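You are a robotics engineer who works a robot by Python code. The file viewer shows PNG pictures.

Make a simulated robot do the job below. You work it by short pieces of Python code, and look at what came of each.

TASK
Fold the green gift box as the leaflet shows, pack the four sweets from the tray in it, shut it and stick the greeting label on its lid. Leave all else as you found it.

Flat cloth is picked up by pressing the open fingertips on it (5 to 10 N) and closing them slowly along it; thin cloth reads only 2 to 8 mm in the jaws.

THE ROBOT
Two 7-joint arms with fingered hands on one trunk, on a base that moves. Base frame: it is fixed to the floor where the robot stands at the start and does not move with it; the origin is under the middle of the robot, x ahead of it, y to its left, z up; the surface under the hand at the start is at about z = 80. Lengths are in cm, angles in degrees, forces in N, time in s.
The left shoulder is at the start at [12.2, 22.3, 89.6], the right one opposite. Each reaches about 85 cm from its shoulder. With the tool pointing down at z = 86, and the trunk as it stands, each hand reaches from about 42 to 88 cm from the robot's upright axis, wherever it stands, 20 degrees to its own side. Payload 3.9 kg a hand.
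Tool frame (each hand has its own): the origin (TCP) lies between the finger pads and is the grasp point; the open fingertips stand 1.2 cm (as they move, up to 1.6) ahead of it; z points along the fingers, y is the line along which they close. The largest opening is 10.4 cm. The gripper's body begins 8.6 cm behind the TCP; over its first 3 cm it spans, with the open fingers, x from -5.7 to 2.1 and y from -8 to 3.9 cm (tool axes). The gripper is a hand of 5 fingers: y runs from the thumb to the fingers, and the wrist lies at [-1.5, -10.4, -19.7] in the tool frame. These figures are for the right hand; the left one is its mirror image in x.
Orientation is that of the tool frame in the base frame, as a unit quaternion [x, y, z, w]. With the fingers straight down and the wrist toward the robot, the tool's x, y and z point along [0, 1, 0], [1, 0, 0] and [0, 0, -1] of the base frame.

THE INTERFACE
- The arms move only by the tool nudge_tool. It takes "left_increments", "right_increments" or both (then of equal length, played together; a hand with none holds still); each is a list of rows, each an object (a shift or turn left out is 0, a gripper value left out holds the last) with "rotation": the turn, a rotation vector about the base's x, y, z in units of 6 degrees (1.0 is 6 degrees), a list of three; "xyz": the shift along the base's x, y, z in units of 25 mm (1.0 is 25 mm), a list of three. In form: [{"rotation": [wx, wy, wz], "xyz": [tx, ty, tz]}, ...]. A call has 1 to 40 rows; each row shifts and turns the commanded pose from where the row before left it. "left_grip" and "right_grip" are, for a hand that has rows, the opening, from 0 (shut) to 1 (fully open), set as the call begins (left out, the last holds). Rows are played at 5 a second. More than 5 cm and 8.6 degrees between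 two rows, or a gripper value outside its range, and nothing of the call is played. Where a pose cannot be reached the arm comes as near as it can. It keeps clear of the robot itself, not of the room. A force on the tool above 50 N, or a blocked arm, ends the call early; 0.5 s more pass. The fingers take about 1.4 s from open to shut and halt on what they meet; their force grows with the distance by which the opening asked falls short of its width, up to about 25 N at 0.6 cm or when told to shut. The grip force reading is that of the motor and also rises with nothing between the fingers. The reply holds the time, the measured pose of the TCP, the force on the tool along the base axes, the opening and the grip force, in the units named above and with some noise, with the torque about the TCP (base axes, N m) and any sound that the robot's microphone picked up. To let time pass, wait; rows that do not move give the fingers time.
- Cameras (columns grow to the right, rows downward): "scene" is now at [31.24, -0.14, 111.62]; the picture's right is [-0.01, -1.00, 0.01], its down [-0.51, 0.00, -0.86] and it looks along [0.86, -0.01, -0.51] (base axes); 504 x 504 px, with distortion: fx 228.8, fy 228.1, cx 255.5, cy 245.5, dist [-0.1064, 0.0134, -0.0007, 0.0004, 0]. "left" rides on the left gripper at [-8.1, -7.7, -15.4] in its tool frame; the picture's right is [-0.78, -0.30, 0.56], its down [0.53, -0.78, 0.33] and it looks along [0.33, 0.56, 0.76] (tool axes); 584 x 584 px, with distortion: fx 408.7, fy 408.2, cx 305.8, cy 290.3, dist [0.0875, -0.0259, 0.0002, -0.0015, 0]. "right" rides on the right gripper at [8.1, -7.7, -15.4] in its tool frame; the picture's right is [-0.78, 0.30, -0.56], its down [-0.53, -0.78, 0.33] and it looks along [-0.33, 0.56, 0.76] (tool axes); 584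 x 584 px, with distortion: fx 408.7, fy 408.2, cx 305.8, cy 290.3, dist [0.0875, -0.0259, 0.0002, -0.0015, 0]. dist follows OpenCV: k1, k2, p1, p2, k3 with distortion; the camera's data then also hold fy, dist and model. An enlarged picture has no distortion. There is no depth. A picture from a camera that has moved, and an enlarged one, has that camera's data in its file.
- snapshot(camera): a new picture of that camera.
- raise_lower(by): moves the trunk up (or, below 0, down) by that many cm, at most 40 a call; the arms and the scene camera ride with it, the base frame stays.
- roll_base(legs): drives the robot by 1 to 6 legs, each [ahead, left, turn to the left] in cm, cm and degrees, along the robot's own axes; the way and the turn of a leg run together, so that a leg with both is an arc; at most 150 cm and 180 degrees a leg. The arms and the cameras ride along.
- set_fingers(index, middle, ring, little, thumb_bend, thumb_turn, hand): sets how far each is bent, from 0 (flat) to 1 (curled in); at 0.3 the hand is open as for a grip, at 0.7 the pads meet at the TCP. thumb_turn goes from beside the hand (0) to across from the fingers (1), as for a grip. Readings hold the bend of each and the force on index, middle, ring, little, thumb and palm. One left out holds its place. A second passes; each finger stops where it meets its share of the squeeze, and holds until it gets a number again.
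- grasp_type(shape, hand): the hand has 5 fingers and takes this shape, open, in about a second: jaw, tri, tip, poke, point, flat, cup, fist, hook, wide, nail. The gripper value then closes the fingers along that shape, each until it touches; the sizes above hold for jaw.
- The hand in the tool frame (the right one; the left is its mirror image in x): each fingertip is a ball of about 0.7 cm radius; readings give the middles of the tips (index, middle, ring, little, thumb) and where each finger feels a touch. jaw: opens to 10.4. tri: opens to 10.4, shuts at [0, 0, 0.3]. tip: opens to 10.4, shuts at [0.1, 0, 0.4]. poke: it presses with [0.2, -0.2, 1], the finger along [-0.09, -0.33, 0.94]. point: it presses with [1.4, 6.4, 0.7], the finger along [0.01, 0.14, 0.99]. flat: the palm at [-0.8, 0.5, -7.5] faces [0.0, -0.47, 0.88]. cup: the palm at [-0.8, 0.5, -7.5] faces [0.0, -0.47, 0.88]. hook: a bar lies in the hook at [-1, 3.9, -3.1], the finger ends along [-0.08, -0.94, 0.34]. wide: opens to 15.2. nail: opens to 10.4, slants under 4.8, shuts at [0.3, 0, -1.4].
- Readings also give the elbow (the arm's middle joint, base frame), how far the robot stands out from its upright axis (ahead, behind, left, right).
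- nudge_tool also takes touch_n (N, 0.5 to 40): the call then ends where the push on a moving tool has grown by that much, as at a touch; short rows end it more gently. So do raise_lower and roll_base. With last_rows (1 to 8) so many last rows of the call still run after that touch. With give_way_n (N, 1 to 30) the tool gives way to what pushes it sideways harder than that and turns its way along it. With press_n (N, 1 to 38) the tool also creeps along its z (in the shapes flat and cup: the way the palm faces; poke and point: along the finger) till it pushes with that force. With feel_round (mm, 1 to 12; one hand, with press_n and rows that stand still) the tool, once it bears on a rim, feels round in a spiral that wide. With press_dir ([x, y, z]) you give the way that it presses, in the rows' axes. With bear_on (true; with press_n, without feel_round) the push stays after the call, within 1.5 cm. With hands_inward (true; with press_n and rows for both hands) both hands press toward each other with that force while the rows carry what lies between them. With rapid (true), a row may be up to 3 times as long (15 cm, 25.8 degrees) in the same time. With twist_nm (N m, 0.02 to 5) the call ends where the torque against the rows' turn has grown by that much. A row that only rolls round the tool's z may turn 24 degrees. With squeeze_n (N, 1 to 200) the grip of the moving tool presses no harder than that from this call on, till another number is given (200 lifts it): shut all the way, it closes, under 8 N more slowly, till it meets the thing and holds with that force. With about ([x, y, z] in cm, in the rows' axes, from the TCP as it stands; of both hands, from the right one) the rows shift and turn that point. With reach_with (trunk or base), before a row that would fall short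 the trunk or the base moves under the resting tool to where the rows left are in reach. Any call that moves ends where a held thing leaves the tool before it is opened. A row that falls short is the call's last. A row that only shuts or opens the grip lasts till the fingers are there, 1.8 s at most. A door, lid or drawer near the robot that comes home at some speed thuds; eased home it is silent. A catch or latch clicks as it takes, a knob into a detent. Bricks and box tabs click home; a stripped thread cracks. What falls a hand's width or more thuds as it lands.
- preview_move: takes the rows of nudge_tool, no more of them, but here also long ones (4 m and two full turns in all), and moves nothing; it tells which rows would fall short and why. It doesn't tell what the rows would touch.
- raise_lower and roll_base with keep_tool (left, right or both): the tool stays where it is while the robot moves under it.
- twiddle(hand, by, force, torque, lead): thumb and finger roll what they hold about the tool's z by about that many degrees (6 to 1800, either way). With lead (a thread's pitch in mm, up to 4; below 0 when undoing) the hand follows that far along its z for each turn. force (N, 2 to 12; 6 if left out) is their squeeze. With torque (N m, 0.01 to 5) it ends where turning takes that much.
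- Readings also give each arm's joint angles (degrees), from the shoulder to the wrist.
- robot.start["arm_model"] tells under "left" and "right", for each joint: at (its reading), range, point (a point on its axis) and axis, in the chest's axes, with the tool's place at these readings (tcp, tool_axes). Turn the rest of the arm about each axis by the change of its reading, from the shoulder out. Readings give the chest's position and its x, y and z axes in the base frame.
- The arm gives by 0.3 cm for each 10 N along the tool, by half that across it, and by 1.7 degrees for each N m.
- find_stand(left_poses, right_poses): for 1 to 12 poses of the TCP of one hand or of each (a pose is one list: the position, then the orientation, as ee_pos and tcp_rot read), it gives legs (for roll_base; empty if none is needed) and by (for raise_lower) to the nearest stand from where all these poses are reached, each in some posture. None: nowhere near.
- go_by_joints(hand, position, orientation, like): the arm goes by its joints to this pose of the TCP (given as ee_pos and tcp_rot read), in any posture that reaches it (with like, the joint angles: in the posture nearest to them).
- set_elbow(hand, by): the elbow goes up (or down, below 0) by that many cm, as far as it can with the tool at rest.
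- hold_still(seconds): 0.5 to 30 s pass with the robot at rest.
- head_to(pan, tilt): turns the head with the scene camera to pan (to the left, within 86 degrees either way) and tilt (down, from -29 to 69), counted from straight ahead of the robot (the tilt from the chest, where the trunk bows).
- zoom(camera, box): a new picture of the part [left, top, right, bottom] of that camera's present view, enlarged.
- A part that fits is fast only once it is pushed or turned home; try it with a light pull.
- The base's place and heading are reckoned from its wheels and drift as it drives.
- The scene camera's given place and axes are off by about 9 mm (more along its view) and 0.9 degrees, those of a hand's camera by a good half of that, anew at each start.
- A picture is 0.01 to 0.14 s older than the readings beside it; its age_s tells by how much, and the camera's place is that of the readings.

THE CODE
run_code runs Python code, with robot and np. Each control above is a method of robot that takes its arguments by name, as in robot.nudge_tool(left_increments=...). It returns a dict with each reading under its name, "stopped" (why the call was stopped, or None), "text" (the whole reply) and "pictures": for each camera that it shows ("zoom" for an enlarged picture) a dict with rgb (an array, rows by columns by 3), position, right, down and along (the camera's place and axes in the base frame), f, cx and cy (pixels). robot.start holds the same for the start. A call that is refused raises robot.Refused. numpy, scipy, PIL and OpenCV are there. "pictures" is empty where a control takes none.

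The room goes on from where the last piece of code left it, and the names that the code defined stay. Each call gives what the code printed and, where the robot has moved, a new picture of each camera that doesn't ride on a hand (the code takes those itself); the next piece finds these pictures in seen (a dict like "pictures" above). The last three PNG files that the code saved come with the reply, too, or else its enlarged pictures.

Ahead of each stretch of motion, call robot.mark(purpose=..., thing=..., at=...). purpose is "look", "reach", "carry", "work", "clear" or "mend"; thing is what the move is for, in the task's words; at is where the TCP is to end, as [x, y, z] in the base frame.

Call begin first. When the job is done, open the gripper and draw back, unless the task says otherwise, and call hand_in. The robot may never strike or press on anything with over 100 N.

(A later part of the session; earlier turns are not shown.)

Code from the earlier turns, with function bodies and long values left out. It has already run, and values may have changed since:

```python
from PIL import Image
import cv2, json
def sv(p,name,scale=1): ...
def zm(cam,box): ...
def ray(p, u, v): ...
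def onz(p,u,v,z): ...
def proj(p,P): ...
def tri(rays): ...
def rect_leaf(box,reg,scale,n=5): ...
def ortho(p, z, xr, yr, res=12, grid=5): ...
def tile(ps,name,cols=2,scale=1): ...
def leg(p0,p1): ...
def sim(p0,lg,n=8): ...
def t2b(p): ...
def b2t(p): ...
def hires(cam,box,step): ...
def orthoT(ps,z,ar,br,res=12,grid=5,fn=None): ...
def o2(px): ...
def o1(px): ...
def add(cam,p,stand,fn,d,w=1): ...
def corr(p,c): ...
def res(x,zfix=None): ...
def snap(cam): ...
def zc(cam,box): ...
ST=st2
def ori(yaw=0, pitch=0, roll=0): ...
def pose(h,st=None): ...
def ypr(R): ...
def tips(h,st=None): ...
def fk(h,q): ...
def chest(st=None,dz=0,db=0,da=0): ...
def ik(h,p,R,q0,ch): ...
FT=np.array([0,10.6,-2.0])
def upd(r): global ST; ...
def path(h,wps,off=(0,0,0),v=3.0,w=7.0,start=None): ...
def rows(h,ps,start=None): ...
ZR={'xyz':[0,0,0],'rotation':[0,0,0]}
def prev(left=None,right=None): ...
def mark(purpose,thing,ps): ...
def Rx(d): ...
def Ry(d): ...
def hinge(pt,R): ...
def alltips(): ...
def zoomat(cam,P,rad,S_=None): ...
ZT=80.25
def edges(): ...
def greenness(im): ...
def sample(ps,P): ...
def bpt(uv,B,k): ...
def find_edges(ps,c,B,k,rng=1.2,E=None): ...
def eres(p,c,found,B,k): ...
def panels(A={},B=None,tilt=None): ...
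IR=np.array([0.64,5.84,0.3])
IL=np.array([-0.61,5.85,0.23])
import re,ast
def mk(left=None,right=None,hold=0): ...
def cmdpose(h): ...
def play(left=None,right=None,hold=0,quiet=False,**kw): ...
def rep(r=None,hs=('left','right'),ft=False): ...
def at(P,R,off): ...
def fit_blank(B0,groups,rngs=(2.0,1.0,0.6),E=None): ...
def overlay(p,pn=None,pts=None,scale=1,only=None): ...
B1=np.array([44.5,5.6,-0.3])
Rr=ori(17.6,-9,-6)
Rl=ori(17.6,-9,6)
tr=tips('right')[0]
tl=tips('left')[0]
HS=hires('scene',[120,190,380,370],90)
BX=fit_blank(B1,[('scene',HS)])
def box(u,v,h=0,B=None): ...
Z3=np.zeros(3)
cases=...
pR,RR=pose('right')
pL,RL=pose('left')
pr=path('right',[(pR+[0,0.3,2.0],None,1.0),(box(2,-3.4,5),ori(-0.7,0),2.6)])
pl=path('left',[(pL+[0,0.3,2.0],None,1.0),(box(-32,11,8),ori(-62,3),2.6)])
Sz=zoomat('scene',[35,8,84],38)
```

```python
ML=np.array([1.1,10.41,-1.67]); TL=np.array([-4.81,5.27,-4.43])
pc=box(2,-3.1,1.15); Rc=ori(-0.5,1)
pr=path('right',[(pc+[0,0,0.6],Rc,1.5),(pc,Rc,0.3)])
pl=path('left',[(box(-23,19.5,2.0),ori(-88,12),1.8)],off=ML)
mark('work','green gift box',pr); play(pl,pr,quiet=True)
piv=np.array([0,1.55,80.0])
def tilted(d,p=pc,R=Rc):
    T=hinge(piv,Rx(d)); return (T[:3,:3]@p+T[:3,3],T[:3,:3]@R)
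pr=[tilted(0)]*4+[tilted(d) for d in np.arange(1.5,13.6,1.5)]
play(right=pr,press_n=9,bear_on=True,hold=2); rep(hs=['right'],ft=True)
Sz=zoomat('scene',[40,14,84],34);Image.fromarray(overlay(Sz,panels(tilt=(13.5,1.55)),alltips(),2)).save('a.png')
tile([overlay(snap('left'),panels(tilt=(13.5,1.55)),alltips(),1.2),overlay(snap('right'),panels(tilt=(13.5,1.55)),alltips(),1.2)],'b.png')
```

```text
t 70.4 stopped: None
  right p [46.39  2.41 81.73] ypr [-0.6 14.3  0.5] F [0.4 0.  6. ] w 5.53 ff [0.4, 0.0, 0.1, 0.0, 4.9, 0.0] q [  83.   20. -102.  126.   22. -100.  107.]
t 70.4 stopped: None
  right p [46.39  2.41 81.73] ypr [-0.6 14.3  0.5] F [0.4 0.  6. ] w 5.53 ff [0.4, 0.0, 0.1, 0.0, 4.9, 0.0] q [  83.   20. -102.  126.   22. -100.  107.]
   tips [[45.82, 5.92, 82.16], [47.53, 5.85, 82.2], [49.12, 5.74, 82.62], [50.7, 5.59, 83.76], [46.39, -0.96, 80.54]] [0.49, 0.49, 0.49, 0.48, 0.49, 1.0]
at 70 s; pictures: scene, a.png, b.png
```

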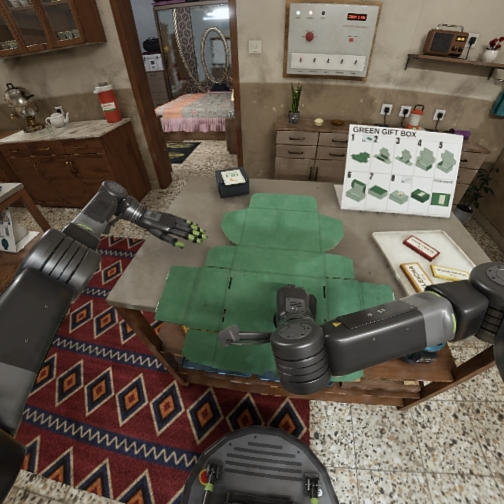

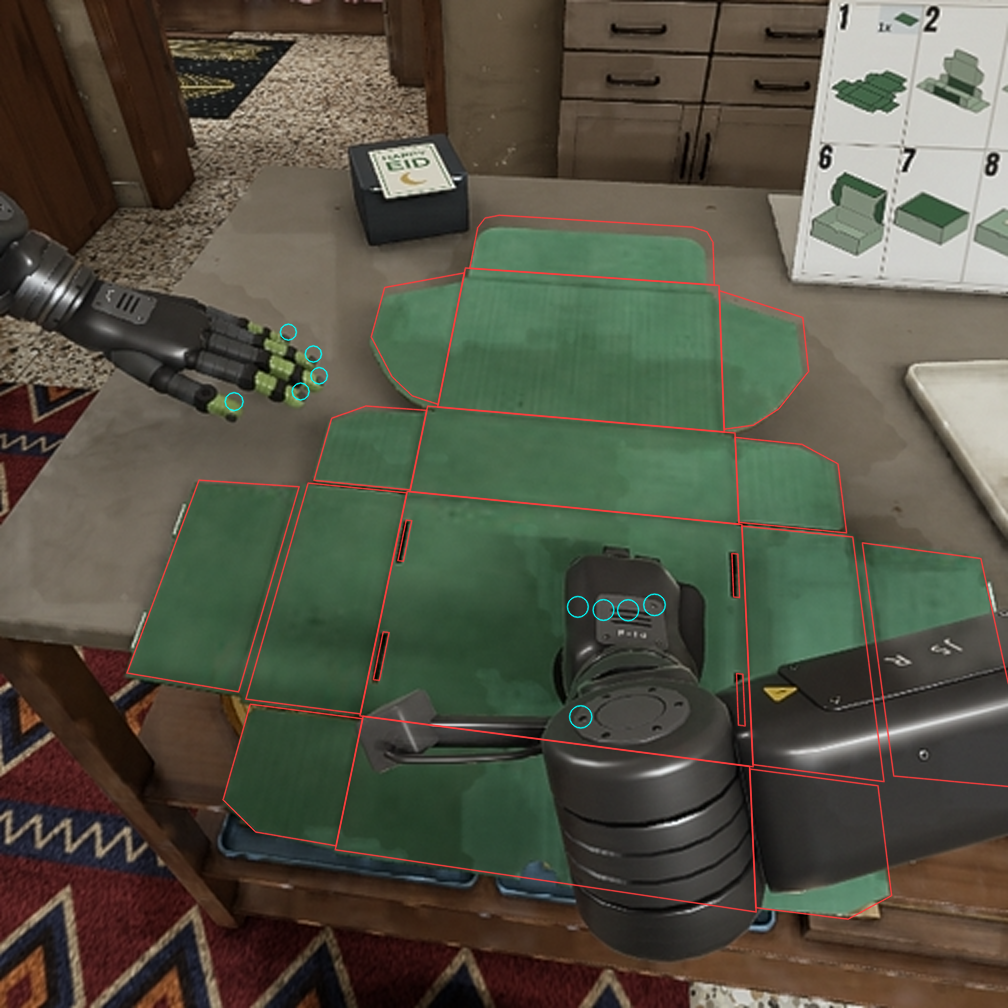

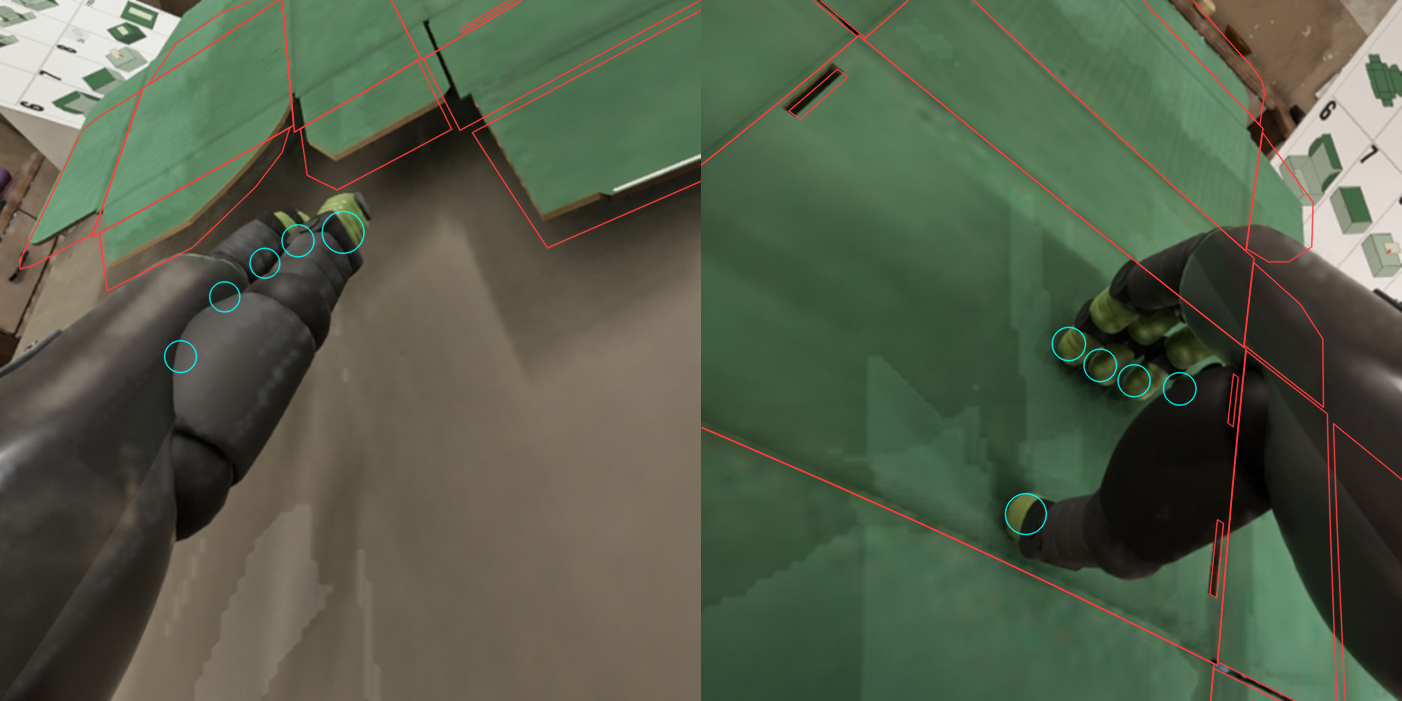

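```python
rep(ft=True)
upd(robot.hold_still(seconds=0.5)); rep(ft=True)
pn=panels(tilt=(13.5,1.55))
Lp=snap('left'); p,R=pose('left'); print(R.T@(b2t(Lp['raw']['position'])-p))
tile([overlay(zoomat('scene',tips('left')[0],10),pn,alltips(),1.4),overlay(Lp,pn,alltips(),1.2)],'a.png')
```

```text
t 70.4 stopped: None
  left p [13.24 22.07 81.6 ] ypr [-85.5   9.5   2.1] F [-2.3 -2.8 -2.6] w 9.58 ff [0.1, 0.0, 0.0, 0.1, 0.1, 0.0] q [  83.   24.  -46.    7.   96.  -94. -106.]
   tips [[22.41, 21.44, 85.52], [23.23, 23.82, 85.25], [22.21, 25.93, 85.79], [19.5, 27.9, 86.41], [18.34, 18.17, 86.97]] [0.0, 0.0, 0.0, 0.01, 0.7, 0.0]
  right p [46.39  2.41 81.73] ypr [-0.6 14.3  0.5] F [0.4 0.  6. ] w 5.53 ff [0.4, 0.0, 0.1, 0.0, 4.9, 0.0] q [  83.   20. -102.  126.   22. -100.  107.]
   tips [[45.82, 5.92, 82.16], [47.53, 5.85, 82.2], [49.12, 5.74, 82.62], [50.7, 5.59, 83.76], [46.39, -0.96, 80.54]] [0.49, 0.49, 0.49, 0.48, 0.49, 1.0]
t 70.9 stopped: None
  left p [13.86 23.53 82.9 ] ypr [-84.1   9.3   4.3] F [0.6 2.8 1.7] w 9.58 ff [0.0, 0.1, 0.1, 0.1, 0.1, 0.0] q [  82.   25.  -43.   11.   94.  -92. -104.]
   tips [[23.07, 22.98, 86.73], [23.84, 25.38, 86.55], [22.77, 27.45, 87.17], [20.01, 29.31, 87.8], [19.1, 19.55, 88.08]] [0.0, 0.0, 0.0, 0.03, 0.7, 0.0]
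  right p [46.63  2.51 81.77] ypr [-0.5 14.3  0.9] F [-2.6 -3.4 12.2] w 5.57 ff [1.3, 1.4, 0.0, 0.0, 9.5, 0.0] q [  83.   20. -103.  126.   21. -100.  108.]
   tips [[46.06, 6.02, 82.21], [47.77, 5.95, 82.23], [49.36, 5.85, 82.63], [50.95, 5.71, 83.76], [46.5, -0.87, 80.6]] [0.49, 0.49, 0.49, 0.48, 0.48, 1.0]
[ -8.08  -7.9  -15.5 ]
at 71 s; pictures: scene, a.png
```

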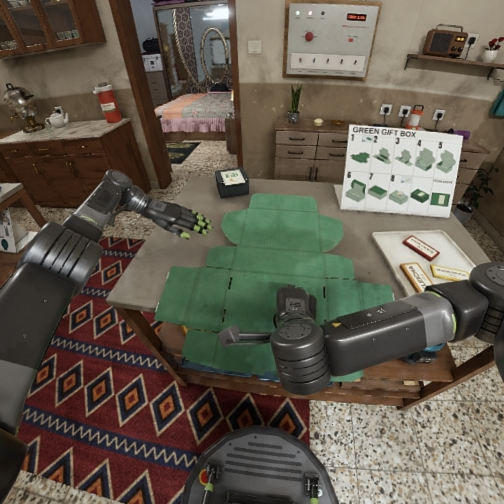

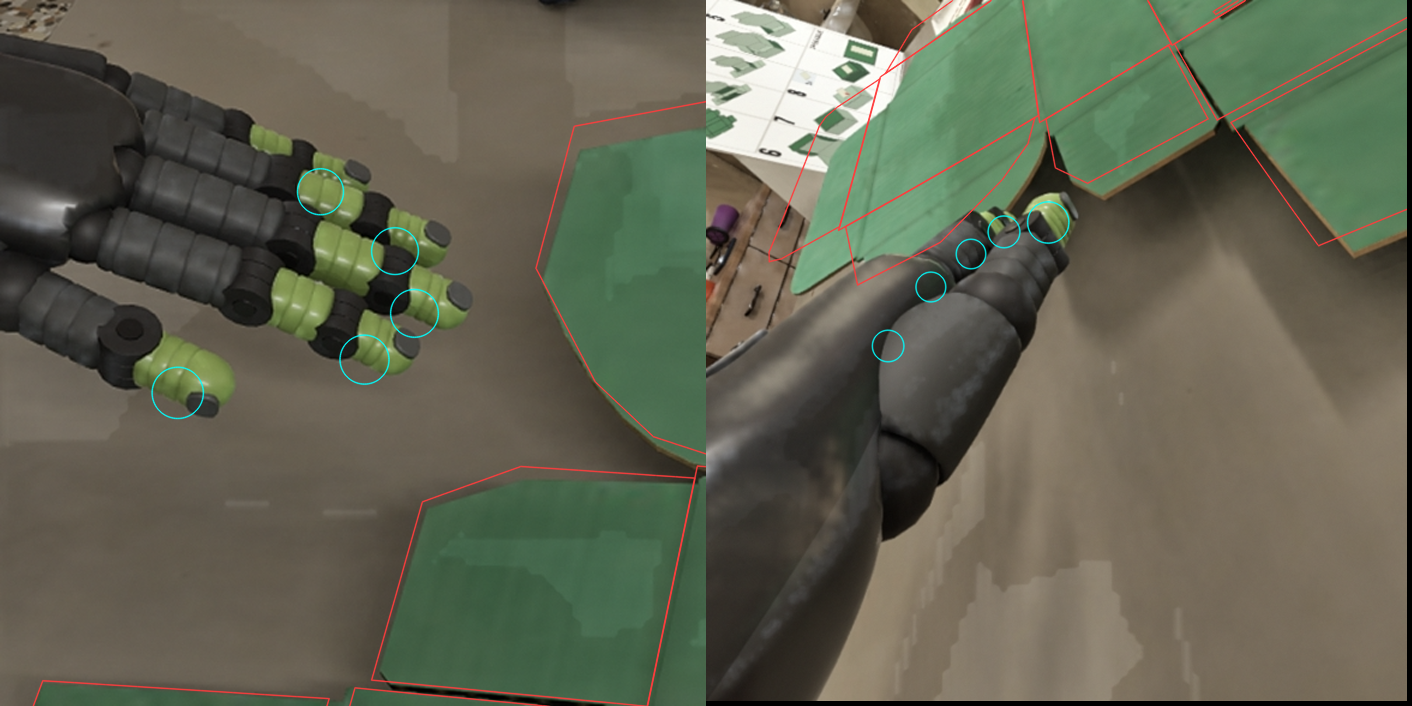

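```python
print(ST['left_fingertips'],chest()[0])
def chk(h,ps,every=3):
    q=np.array(ST[h+'_joint angles']); o=[]
    for i,(p,R) in enumerate(ps):
        if i%every==0 or i==len(ps)-1:
            q,e,pts=ik(h,p,R,q,chest()); print('  ',i,np.round(q),round(e,2),'elb',np.round(pts[3]),'wr',np.round(pts[5]))
def prev(left=None,right=None):
    a,n=mk(left,right)
    r=robot.preview_move(**{k:v[:40] for k,v in a.items()}); print(n,[l for l in r['text'].split('\n') if 'fingertips at' not in l]); return r
ML=np.array(ST['left_fingertips'][1]); TL=np.array(ST['left_fingertips'][4])
pl=path('left',[(box(-23,17,2.2),ori(-62,16),1.2),(box(-14,20,2.0),ori(-62,19),1.5),(box(-6,22,2.2),ori(-68,19),1.3)],off=ML)
chk('left',pl); prev(pl); print(ML,TL,pl[-1][0]+pl[-1][1]@TL-box(0,0))
```

```text
[[-1.2, 9.62, -2.41], [1.09, 10.56, -1.9], [3.3, 9.79, -2.49], [5.47, 7.35, -3.36], [-4.09, 5.62, -4.66]] [ 45.72 -39.65 110.  ]
   0 [ 73.  33. -43.  33.  99. -88. -91.] 0.0 elb [  6.  -9. 100.] wr [-0. 20. 99.]
   3 [ 55.  44. -37.  58. 104. -73. -74.] 0.0 elb [  1. -16.  95.] wr [-0. 14. 95.]
   6 [ 50.  44. -36.  65. 103. -66. -67.] 0.0 elb [  1. -18.  93.] wr [ 2. 13. 93.]
   9 [ 51.  40. -37.  65. 100. -63. -65.] 0.0 elb [  3. -17.  92.] wr [ 6. 14. 93.]
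   12 [ 52.  36. -38.  64.  98. -62. -64.] 0.0 elb [  5. -15.  92.] wr [ 9. 15. 92.]
   15 [ 55.  31. -39.  60.  97. -63. -65.] 0.0 elb [  7. -13.  92.] wr [12. 17. 92.]
   18 [ 58.  26. -40.  55.  96. -64. -67.] 0.0 elb [ 10. -11.  92.] wr [15. 19. 92.]
19 ['every row is in reach']
[ 1.09 10.56 -1.9 ] [-4.09  5.62 -4.66] [-8.95 15.18  3.2 ]
at 71 s; pictures: scene
```

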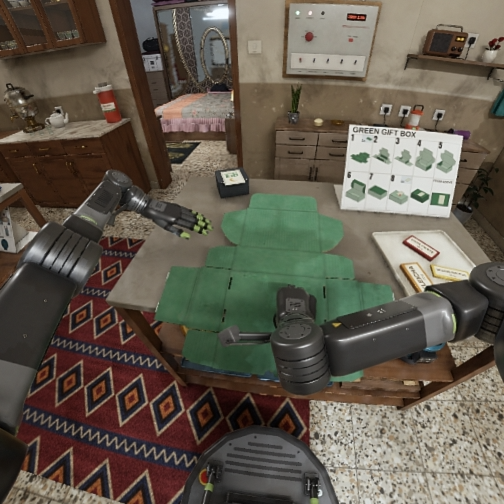

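```python
pl=path('left',[(box(-24,19,1.8),ori(-66,15,5),1.0),(box(-14,21,1.4),ori(-67,18,6),1.7),(box(-7,22.5,2.0),ori(-70,19,6),1.4)],off=ML)
r=prev(pl)
if 'every row is in reach' in r['text']:
    mark('reach','green gift box: back wall',pl); play(pl,hold=2); rep(ft=True)
    Sz=zoomat('scene',[35,18,84],28);tile([overlay(Sz,pn,alltips(),1.6),overlay(snap('left'),pn,alltips(),1.38)],'a.png')
```

```text
19 ['every row is in reach']
t 76.3 stopped: None
  left p [29.61 24.31 76.9 ] ypr [-70.1  20.3   1.3] F [-0.6  0.2 -0.6] w 9.58 ff [0.0, 0.0, 0.1, 0.0, 0.1, 0.9] q [ 59.  23. -36.  48.  95. -67. -74.]
t 76.3 stopped: None
  left p [29.61 24.31 76.9 ] ypr [-70.1  20.3   1.3] F [-0.6  0.2 -0.6] w 9.58 ff [0.0, 0.0, 0.1, 0.0, 0.1, 0.9] q [ 59.  23. -36.  48.  95. -67. -74.]
   tips [[37.76, 25.86, 82.47], [37.9, 28.4, 82.53], [36.35, 30.13, 82.7], [33.18, 31.23, 82.78], [34.52, 21.61, 83.28]] [0.0, 0.0, 0.0, 0.02, 0.32, 0.0]
  right p [46.59  2.47 81.74] ypr [-0.5 14.8  0.4] F [-0.5 -2.8  9.4] w 5.55 ff [0.1, 4.5, 0.0, 0.0, 4.8, 0.0] q [  82.   20. -103.  126.   21. -100.  108.]
   tips [[46.01, 5.98, 82.2], [47.72, 5.91, 82.24], [49.31, 5.8, 82.66], [50.89, 5.65, 83.8], [46.57, -0.98, 80.65]] [0.49, 0.49, 0.49, 0.48, 0.5, 1.0]
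at 76 s; pictures: scene, a.png
```

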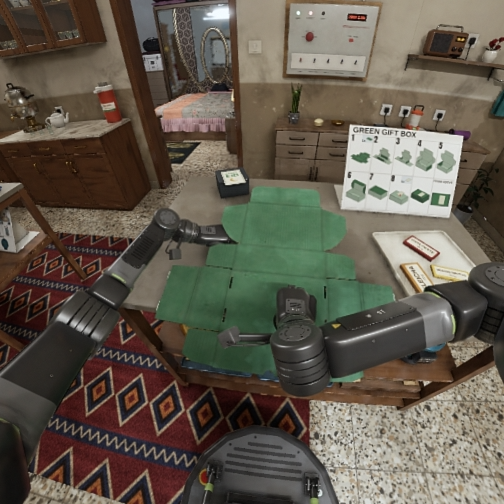

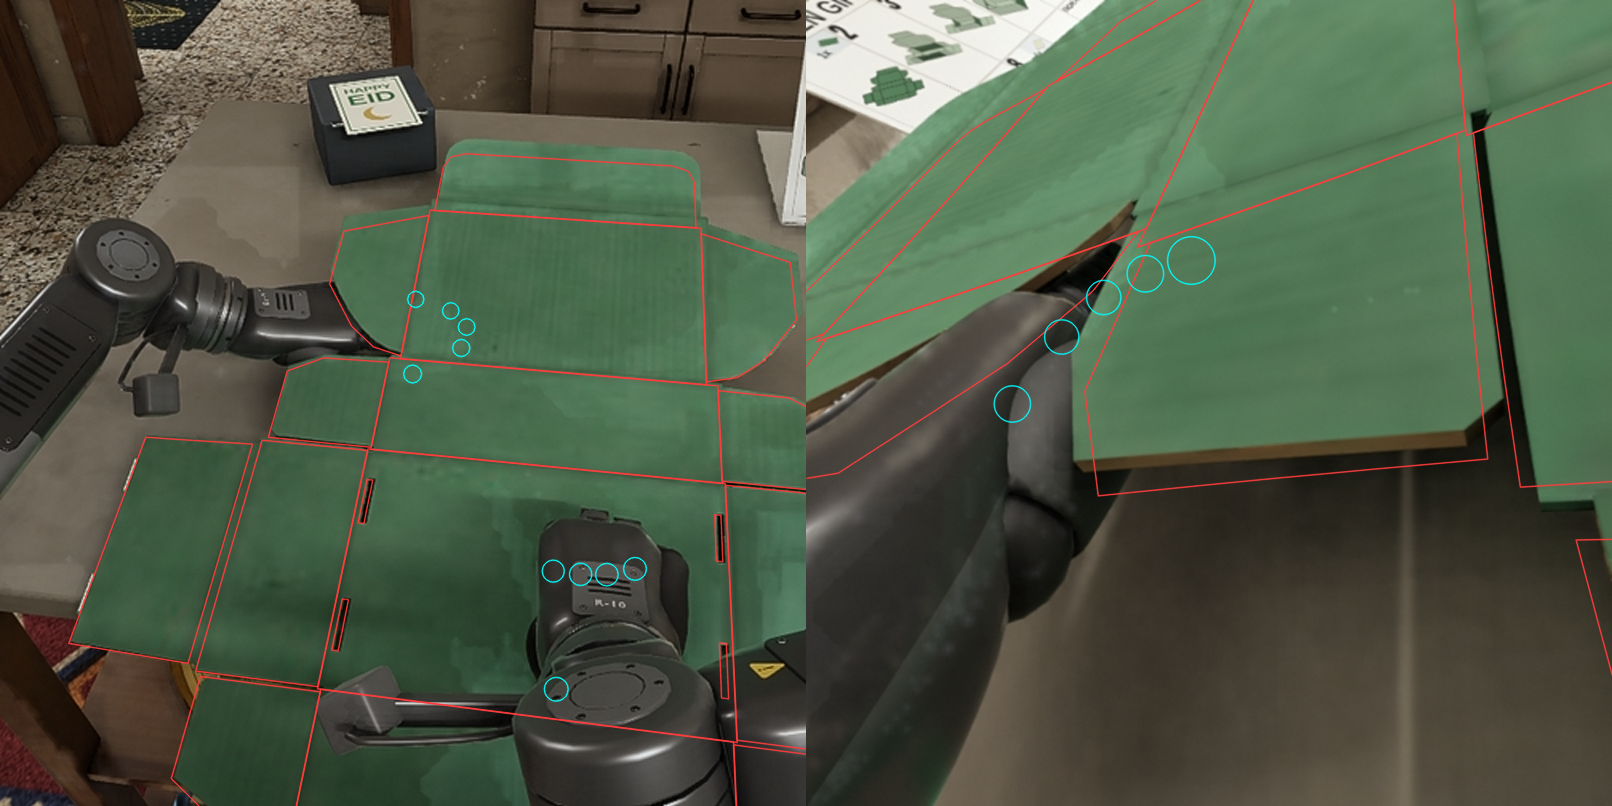

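```python
pr=[tilted(d) for d in np.arange(12,-3.1,-1.5)]
mark('work','green gift box: back wall',pr)
play(right=pr,press_n=14,bear_on=True,hold=4); rep(ft=True)
pn=panels({'B':20})
Sz=zoomat('scene',[38,14,84],32);tile([overlay(Sz,pn,alltips(),1.6),overlay(snap('left'),pn,alltips(),1.38)],'a.png')
```

```text
t 79.9 stopped: None
  right p [46.67  3.19 81.78] ypr [-0.5 -0.9  0.3] F [ 1.2 -4.4 14.6] w 5.53 ff [7.6, 7.3, 0.0, 0.0, 0.0, 0.1] q [ 83.  23. -93. 119.  40. -93.  97.]
t 79.9 stopped: None
  left p [29.64 24.29 76.72] ypr [-70.1  20.2   1.3] F [-1.5  0.8 -3.9] w 0.01 ff [2.4, 0.0, 0.0, 0.1, 2.0, 0.1] q [ 59.  23. -36.  48.  95. -67. -75.]
   tips [[37.79, 25.85, 82.31], [37.94, 28.37, 82.34], [36.39, 30.1, 82.51], [33.24, 31.18, 82.42], [34.55, 21.53, 83.02]] [0.0, 0.0, 0.0, 0.03, 0.7, 0.0]
  right p [46.67  3.19 81.78] ypr [-0.5 -0.9  0.3] F [ 1.2 -4.4 14.6] w 5.53 ff [7.6, 7.3, 0.0, 0.0, 0.0, 0.1] q [ 83.  23. -93. 119.  40. -93.  97.]
   tips [[46.08, 6.6, 81.29], [47.79, 6.63, 81.33], [49.39, 6.64, 81.76], [50.97, 6.81, 82.9], [46.53, -0.39, 81.49]] [0.49, 0.48, 0.49, 0.48, 0.48, 1.0]
at 80 s; pictures: scene, a.png
```

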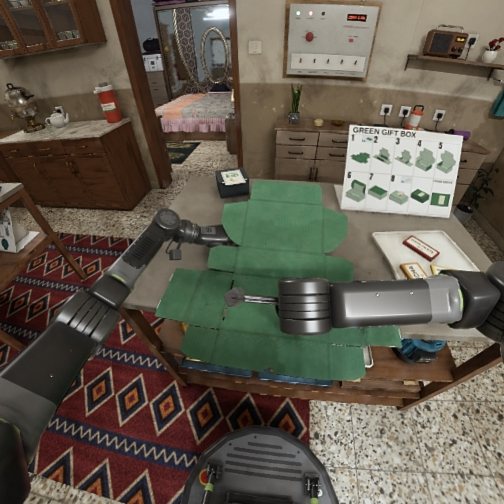

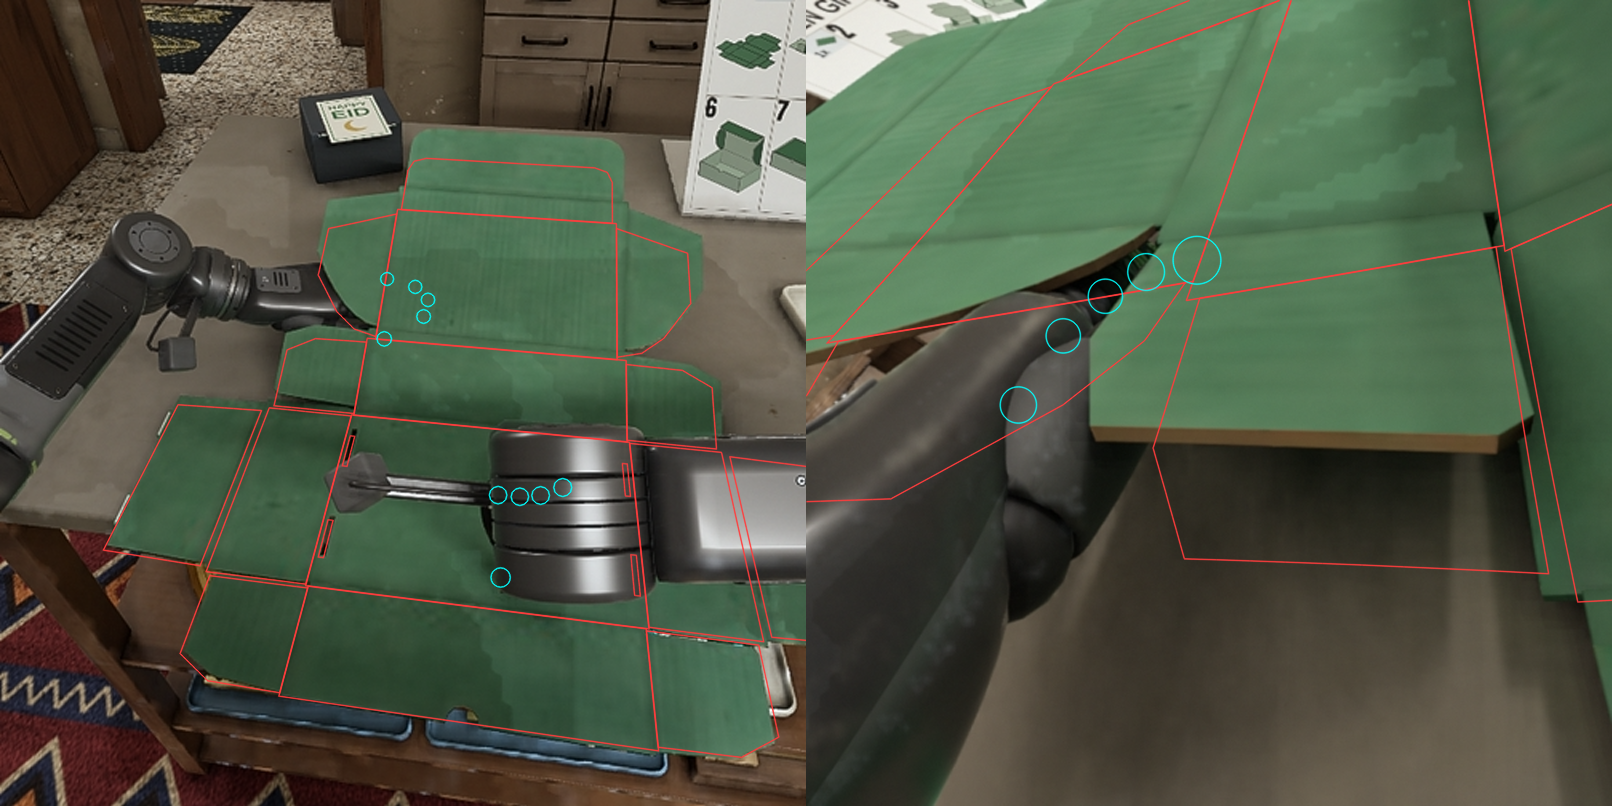

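```python
p,R=pose('right')
r=upd(robot.nudge_tool(right_increments=[ZR]*3,press_n=22,bear_on=True)); rep(hs=['right'],ft=True)
def backpt(u,r,phi,o=0.95):
    f=np.radians(phi); return box(u,8.14+r*np.cos(f)+o*np.sin(f),r*np.sin(f)-o*np.cos(f))
wps=[(backpt(u,r,f),ori(yw,20,0),1.4) for u,r,f,yw in [(-9,8.6,32,-71),(-8,9,45,-74),(-7.5,9,58,-80),(-7.5,9,72,-88),(-7.5,9,86,-96)]]
pl=path('left',wps,off=TL); chk('left',pl,2); r=prev(pl)
if 'every row is in reach' in r['text']:
    mark('work','green gift box: back wall',pl); play(pl,hold=3); rep(ft=True)
    pn=panels({'B':86})
    Sz=zoomat('scene',[42,10,92],36);tile([overlay(Sz,pn,alltips(),1.6),overlay(snap('left'),pn,alltips(),1.38)],'a.png')
```

```text
t 81.0 stopped: None
  right p [46.64  3.13 81.49] ypr [-0.5 -0.6  0.3] F [ 2.5 -2.7 17.3] w 5.6 ff [5.0, 12.7, 0.0, 0.1, 0.1, 0.0] q [ 82.  23. -93. 119.  39. -93.  97.]
   tips [[46.03, 6.68, 81.08], [47.77, 6.57, 81.06], [49.36, 6.58, 81.49], [50.94, 6.74, 82.63], [46.51, -0.44, 81.19]] [0.49, 0.48, 0.49, 0.48, 0.48, 1.0]
   0 [ 60.  22. -36.  47.  94. -68. -73.] 0.0 elb [ 12. -10.  93.] wr [14. 20. 92.]
   2 [ 62.  21. -37.  47.  95. -70. -72.] 0.0 elb [12. -9. 93.] wr [16. 21. 94.]
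   4 [ 64.  21. -38.  47.  96. -74. -73.] 0.0 elb [12. -9. 94.] wr [16. 21. 95.]
   6 [ 67.  20. -39.  44.  98. -80. -77.] 0.0 elb [13. -8. 96.] wr [17. 22. 97.]
   8 [ 70.  18. -42.  40. 101. -86. -83.] 0.0 elb [14. -7. 97.] wr [17. 23. 97.]
   9 [ 71.  18. -45.  39. 104. -88. -85.] 0.0 elb [14. -7. 98.] wr [18. 23. 98.]
10 ['every row is in reach']
t 84.5 stopped: None
  left p [34.61 19.71 83.03] ypr [-96.1  21.   -4.5] F [ 0.4  2.1 -0.4] w 0.0 ff [0.0, 0.2, 0.0, 0.0, 2.2, 0.0] q [ 72.  15. -40.  34. 100. -92. -84.]
t 84.5 stopped: None
  left p [34.61 19.71 83.03] ypr [-96.1  21.   -4.5] F [ 0.4  2.1 -0.4] w 0.0 ff [0.0, 0.2, 0.0, 0.0, 2.2, 0.0] q [ 72.  15. -40.  34. 100. -92. -84.]
   tips [[42.54, 18.15, 88.87], [43.93, 20.2, 88.53], [43.21, 22.57, 88.58], [40.84, 24.89, 88.25], [37.86, 15.79, 89.75]] [0.0, 0.0, 0.0, 0.02, 0.7, 0.0]
  right p [46.52  3.35 81.41] ypr [-0.5  0.   0.7] F [ 1.8  1.  21.8] w 5.34 ff [15.5, 5.5, 0.1, 0.0, 1.0, 0.1] q [ 82.  23. -94. 119.  39. -93.  98.]
   tips [[45.9, 6.91, 81.05], [47.65, 6.64, 81.07], [49.24, 6.81, 81.43], [50.82, 6.95, 82.56], [46.45, 0.06, 81.06]] [0.49, 0.5, 0.49, 0.48, 0.5, 1.0]
at 84 s; pictures: scene, a.png
```

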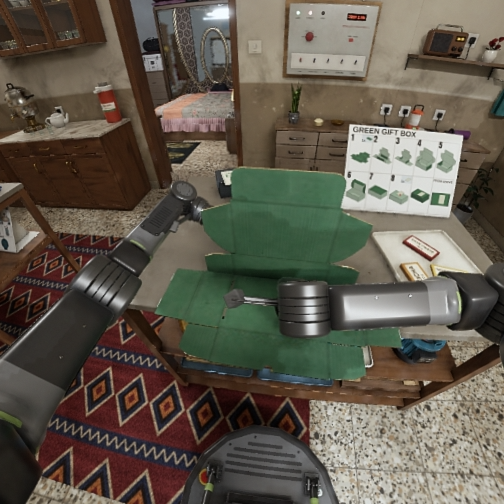

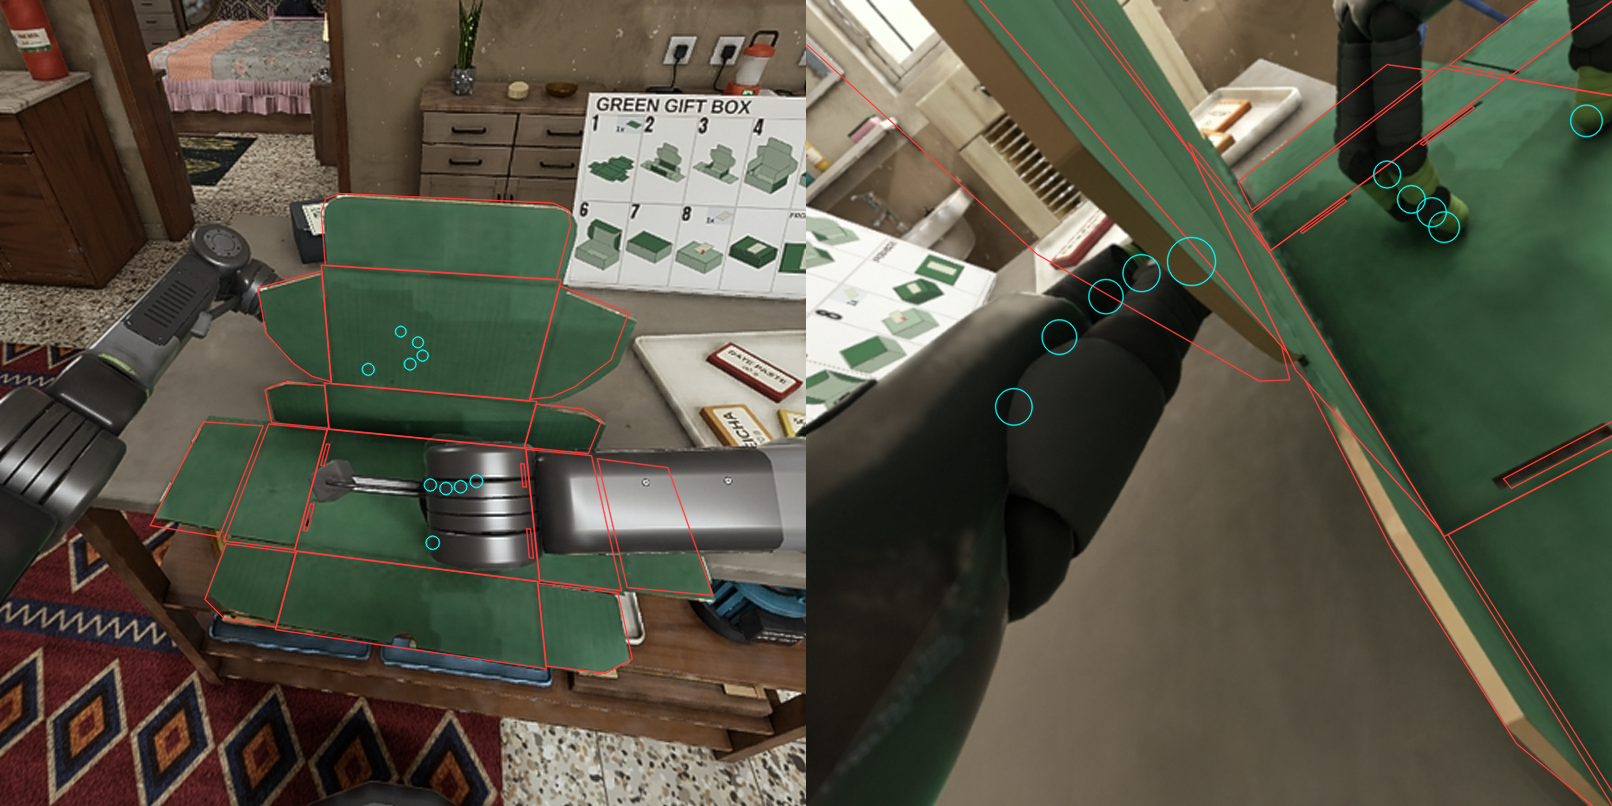

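```python
def cmdpose(h):
    t=robot.preview_move(**{h+'_increments':[ZR]})['text']
    m=re.search(h+r' fingertips at the last pose[^:]*: (\[\[.*?\]\])',t); P=b2t(np.array(ast.literal_eval(m.group(1))))
    L=np.array(ST[h+'_fingertips']); p,R=pose(h)
    return P.mean(0)-R@L.mean(0),R
def go(purpose,thing,left=None,right=None,force=False,**kw):
    a,n=mk(left,right); t=robot.preview_move(**{k:v[:40] for k,v in a.items()})['text']
    if 'every row is in reach' not in t and not force:
        print('NOT MOVED:',[l for l in t.split('\n') if 'fingertips at' not in l]); raise SystemExit
    mark(purpose,thing,left if right is None or (left is not None and len(left)>len(right)) else right)
    return play(left,right,**kw)
pl=path('left',[(backpt(-7.5,8.8,98),ori(-100,20,-2),1.0),(backpt(-7.5,8.6,111),ori(-104,20,-2),1.0)],off=TL)
go('work','green gift box: back wall',pl,hold=3); rep(ft=True)
pn=panels({'B':110}); i1=overlay(snap('left'),pn,alltips(),1.2); i2=overlay(zoomat('scene',[42,10,92],36),pn,alltips(),1.39)
pl=path('left',[(backpt(-9,8.8,92),ori(-96,20,-2),1.2),(backpt(-14,9,72),ori(-86,20,-2),1.6)],off=TL)
go('clear','green gift box: back wall',pl,hold=3); rep(ft=True)
pn=panels({'B':90}); i3=overlay(snap('left'),pn,alltips(),1.2); i4=overlay(zoomat('scene',[42,10,92],36),pn,alltips(),1.39)
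tile([i1,i2,i3,i4],'a.png')
```

```text
t 86.6 stopped: None
  left p [34.78 16.44 82.22] ypr [-103.7   20.    -2.4] F [1.7 1.7 0. ] w 0.0 ff [0.1, 0.0, 0.0, 0.1, 2.4, 0.1] q [ 67.  18. -41.  44. 101. -95. -85.]
t 86.6 stopped: None
  left p [34.78 16.44 82.22] ypr [-103.7   20.    -2.4] F [1.7 1.7 0. ] w 0.0 ff [0.1, 0.0, 0.0, 0.1, 2.4, 0.1] q [ 67.  18. -41.  44. 101. -95. -85.]
   tips [[42.47, 13.61, 87.89], [44.12, 15.46, 87.62], [43.72, 17.9, 87.77], [41.77, 20.7, 87.69], [37.3, 11.64, 88.7]] [0.0, 0.0, 0.0, 0.02, 0.72, 0.0]
  right p [46.53  3.37 81.39] ypr [-0.5 -0.2  0.7] F [ 0.1  1.2 21.9] w 5.35 ff [12.0, 7.6, 0.1, 0.1, 2.0, 0.0] q [ 82.  23. -93. 119.  39. -93.  97.]
   tips [[45.92, 6.92, 81.01], [47.67, 6.66, 81.04], [49.26, 6.82, 81.4], [50.84, 6.97, 82.53], [46.44, 0.07, 81.08]] [0.49, 0.5, 0.49, 0.48, 0.5, 1.0]
t 89.2 stopped: None
  left p [27.09 21.64 81.96] ypr [-86.1  20.3  -1.6] F [0.2 0.4 0.3] w 0.0 ff [0.0, 0.1, 0.0, 0.1, 0.5, 0.0] q [ 69.  23. -37.  37. 100. -88. -85.]
t 89.2 stopped: None
  left p [27.09 21.64 81.96] ypr [-86.1  20.3  -1.6] F [0.2 0.4 0.3] w 0.0 ff [0.0, 0.1, 0.0, 0.1, 0.5, 0.0] q [ 69.  23. -37.  37. 100. -88. -85.]
   tips [[35.26, 21.19, 87.66], [36.27, 23.46, 87.42], [35.16, 25.66, 87.6], [32.39, 27.6, 87.42], [31.04, 18.13, 88.56]] [0.0, 0.0, 0.0, 0.02, 0.32, 0.0]
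  right p [46.52  3.37 81.39] ypr [-0.5 -0.2  0.7] F [ 0.4  1.2 21.5] w 5.35 ff [12.1, 7.3, 0.0, 0.0, 1.9, 0.0] q [ 82.  23. -93. 119.  39. -93.  97.]
   tips [[45.91, 6.92, 81.01], [47.66, 6.65, 81.04], [49.25, 6.82, 81.4], [50.83, 6.97, 82.53], [46.43, 0.07, 81.08]] [0.49, 0.5, 0.49, 0.48, 0.5, 1.0]
at 89 s; pictures: scene, a.png
```

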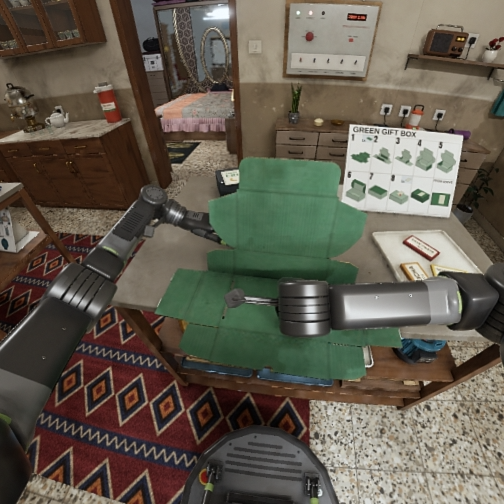

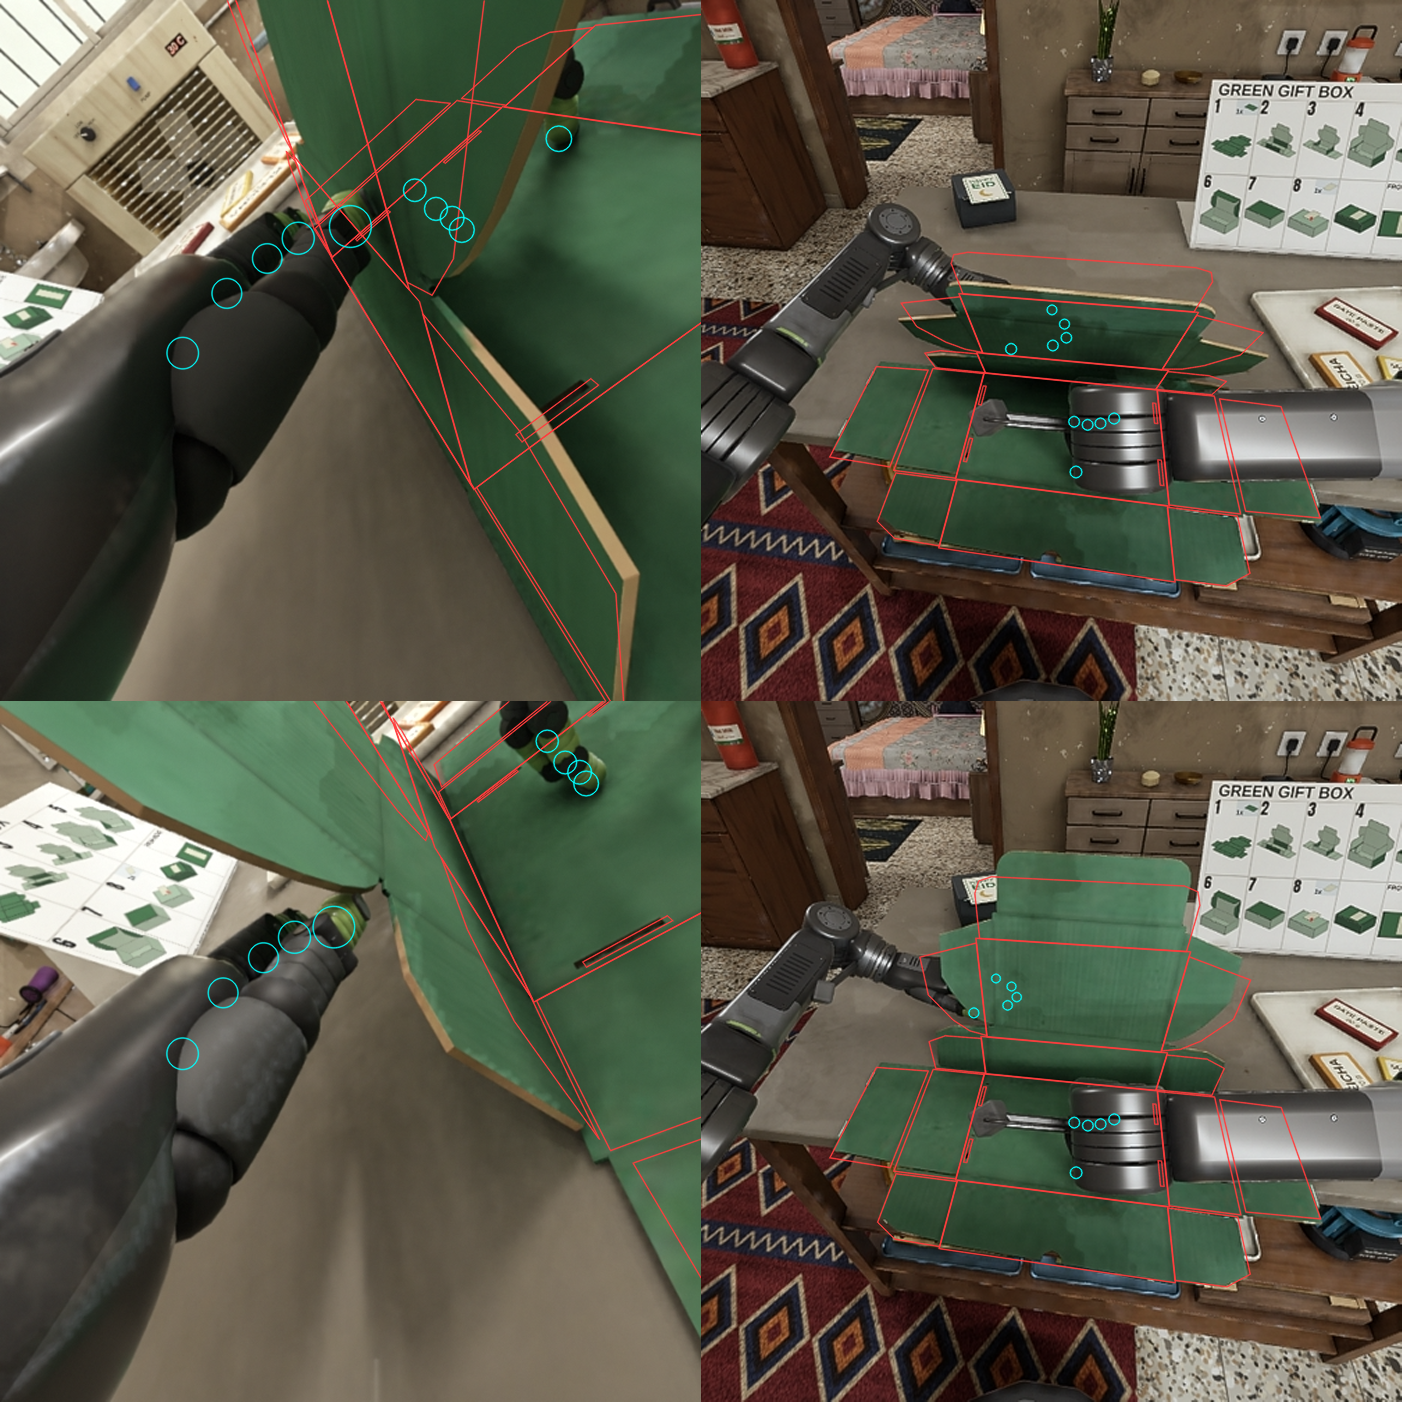

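```python
MR=np.array([-1.04,5.93,0.48]); Rp=ori(-0.5,-4,-3)
p,R=pose('right')
tgt=at(box(3.5,-2.1,0.75),Rp,MR)
pr=path('right',[(p+[0,0,1.3],None,0.7),(tgt[0]+[0,0,1.2],Rp,1.2),(tgt[0]+[0,0,1.1],Rp,1.2),(tgt[0],Rp,0.5)])
go('work','green gift box: hold the floor',right=pr,right_grip=1.0,quiet=True)
upd(robot.nudge_tool(right_increments=[ZR]*6,press_n=16,bear_on=True)); rep(hs=['right'],ft=True)
pl=path('left',[(backpt(-8.5,8.6,84),ori(-93,20,0),1.8),(backpt(-7,8.2,102),ori(-102,19,-2),1.3),(backpt(-7,7.8,120),ori(-107,17,-5),1.0)],off=TL)
go('work','green gift box: back wall',pl,hold=2); rep(hs=['right'])
pn=panels({'B':121}); tile([overlay(snap('left'),pn,alltips(),1.2),overlay(zoomat('scene',[42,5,92],32),pn,alltips(),1.39)],'a.png')
```

```text
t 93.7 stopped: None
  right p [46.94 -1.99 81.87] ypr [-0.8 -3.7 -3.6] F [ 2.2 -4.2 17.3] w 9.8 ff [0.1, 17.4, 0.1, 0.0, 0.1, 0.1] q [  86.   19.  -96.  124.   46. -100.  104.]
   tips [[46.53, 3.79, 81.23], [48.18, 3.76, 81.19], [49.79, 3.94, 81.64], [51.26, 3.6, 83.6], [46.74, -7.99, 82.1]] [0.3, 0.31, 0.3, 0.32, 0.34, 0.97]
t 96.7 stopped: None
  left p [35.1  15.65 81.29] ypr [-107.2   17.3   -5. ] F [0.4 1.9 1.9] w 0.0 ff [0.0, 0.0, 0.1, 0.0, 2.4, 0.0] q [ 69.  16. -45.  41. 100. -98. -86.]
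t 96.7 stopped: None
  right p [47.04 -2.07 81.8 ] ypr [-0.8 -3.8 -3.7] F [ 1.1 -5.3 15.7] w 9.81 ff [0.0, 16.4, 0.1, 0.0, 0.0, 0.0] q [  86.   19.  -96.  124.   46. -100.  104.]
at 97 s; pictures: scene, a.png
```

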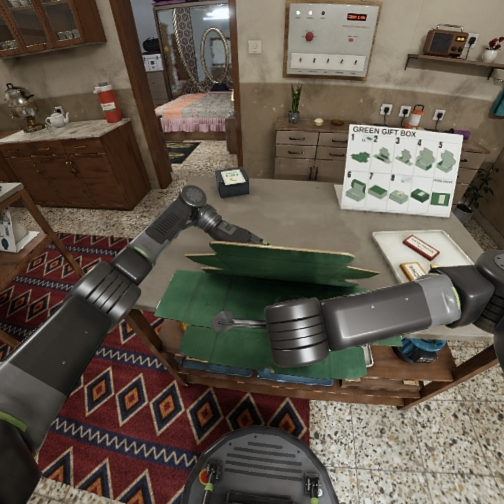

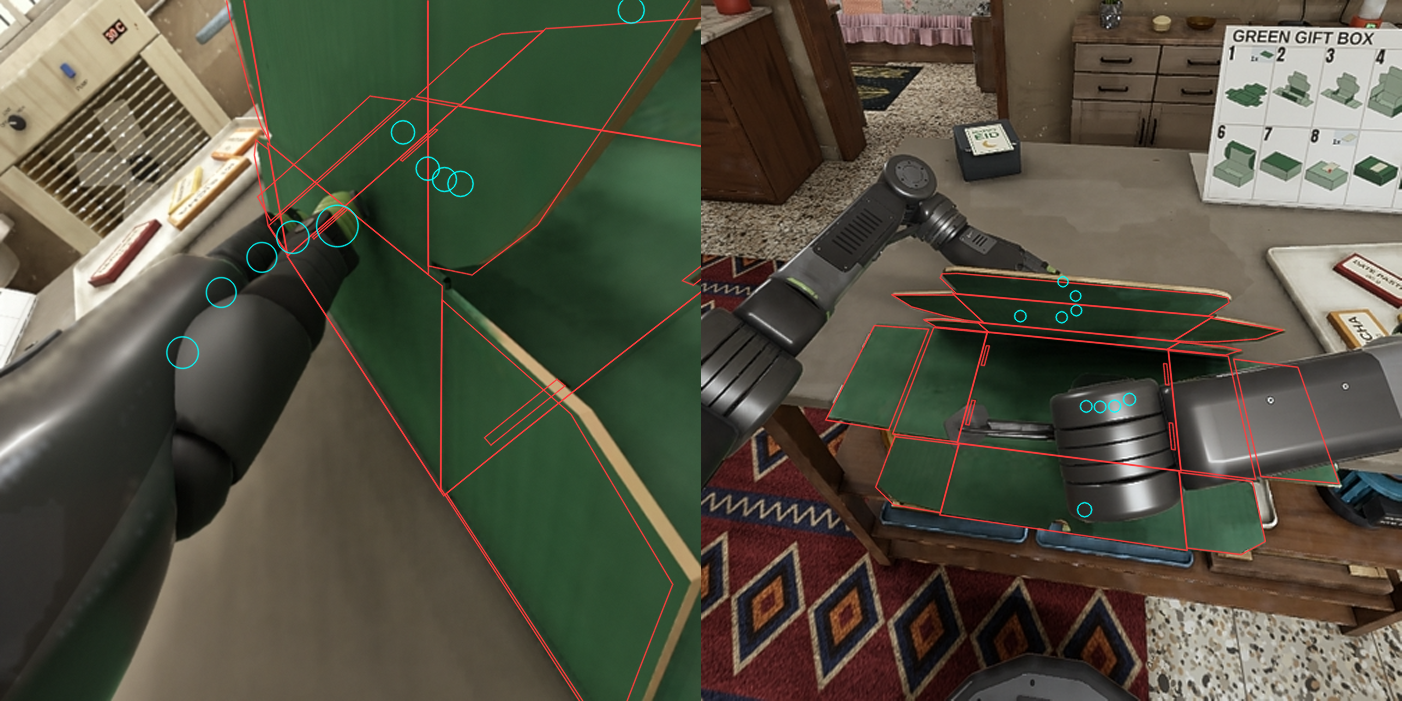

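```python
pl=path('left',[(backpt(-7,7.4,130),ori(-108,16,-6),0.7),(backpt(-7,7.2,139),ori(-109,15,-8),0.6)],off=TL)
go('work','green gift box: back wall',pl,hold=3); rep(hs=['right'])
pn=panels({'B':139}); i1=overlay(snap('left'),pn,alltips(),1.2); i2=overlay(zoomat('scene',[42,5,92],32),pn,alltips(),1.39)
upd(robot.hold_still(seconds=3)); rep()
tile([i1,i2],'a.png')
```

```text
t 98.5 stopped: None
  left p [35.08 13.73 79.83] ypr [-109.5   15.3   -8.5] F [-2.6  7.4  2.5] w 0.0 ff [0.2, 0.0, 0.0, 0.1, 13.1, 0.0] q [  68.   16.  -46.   43.   99. -100.  -84.]
t 98.5 stopped: None
  right p [47.   -2.05 81.8 ] ypr [-0.8 -3.7 -3.6] F [ 1.4 -4.8 16.5] w 9.81 ff [0.1, 17.0, 0.0, 0.0, 0.1, 0.0] q [  86.   19.  -96.  125.   46. -100.  104.]
t 101.5 stopped: None
  left p [35.09 13.79 79.71] ypr [-109.6   15.7   -8.1] F [-4.8  3.9  5.3] w 0.0 ff [1.6, 0.0, 0.0, 0.0, 10.2, 0.1] q [  68.   16.  -46.   43.  100. -100.  -85.]
  right p [47.03 -2.08 81.79] ypr [-1.  -3.9 -3.8] F [ 1.8 -4.5 16.1] w 9.81 ff [0.1, 16.5, 0.0, 0.0, 0.0, 0.0] q [  86.   19.  -96.  124.   46. -100.  104.]
at 102 s; pictures: scene, a.png
```

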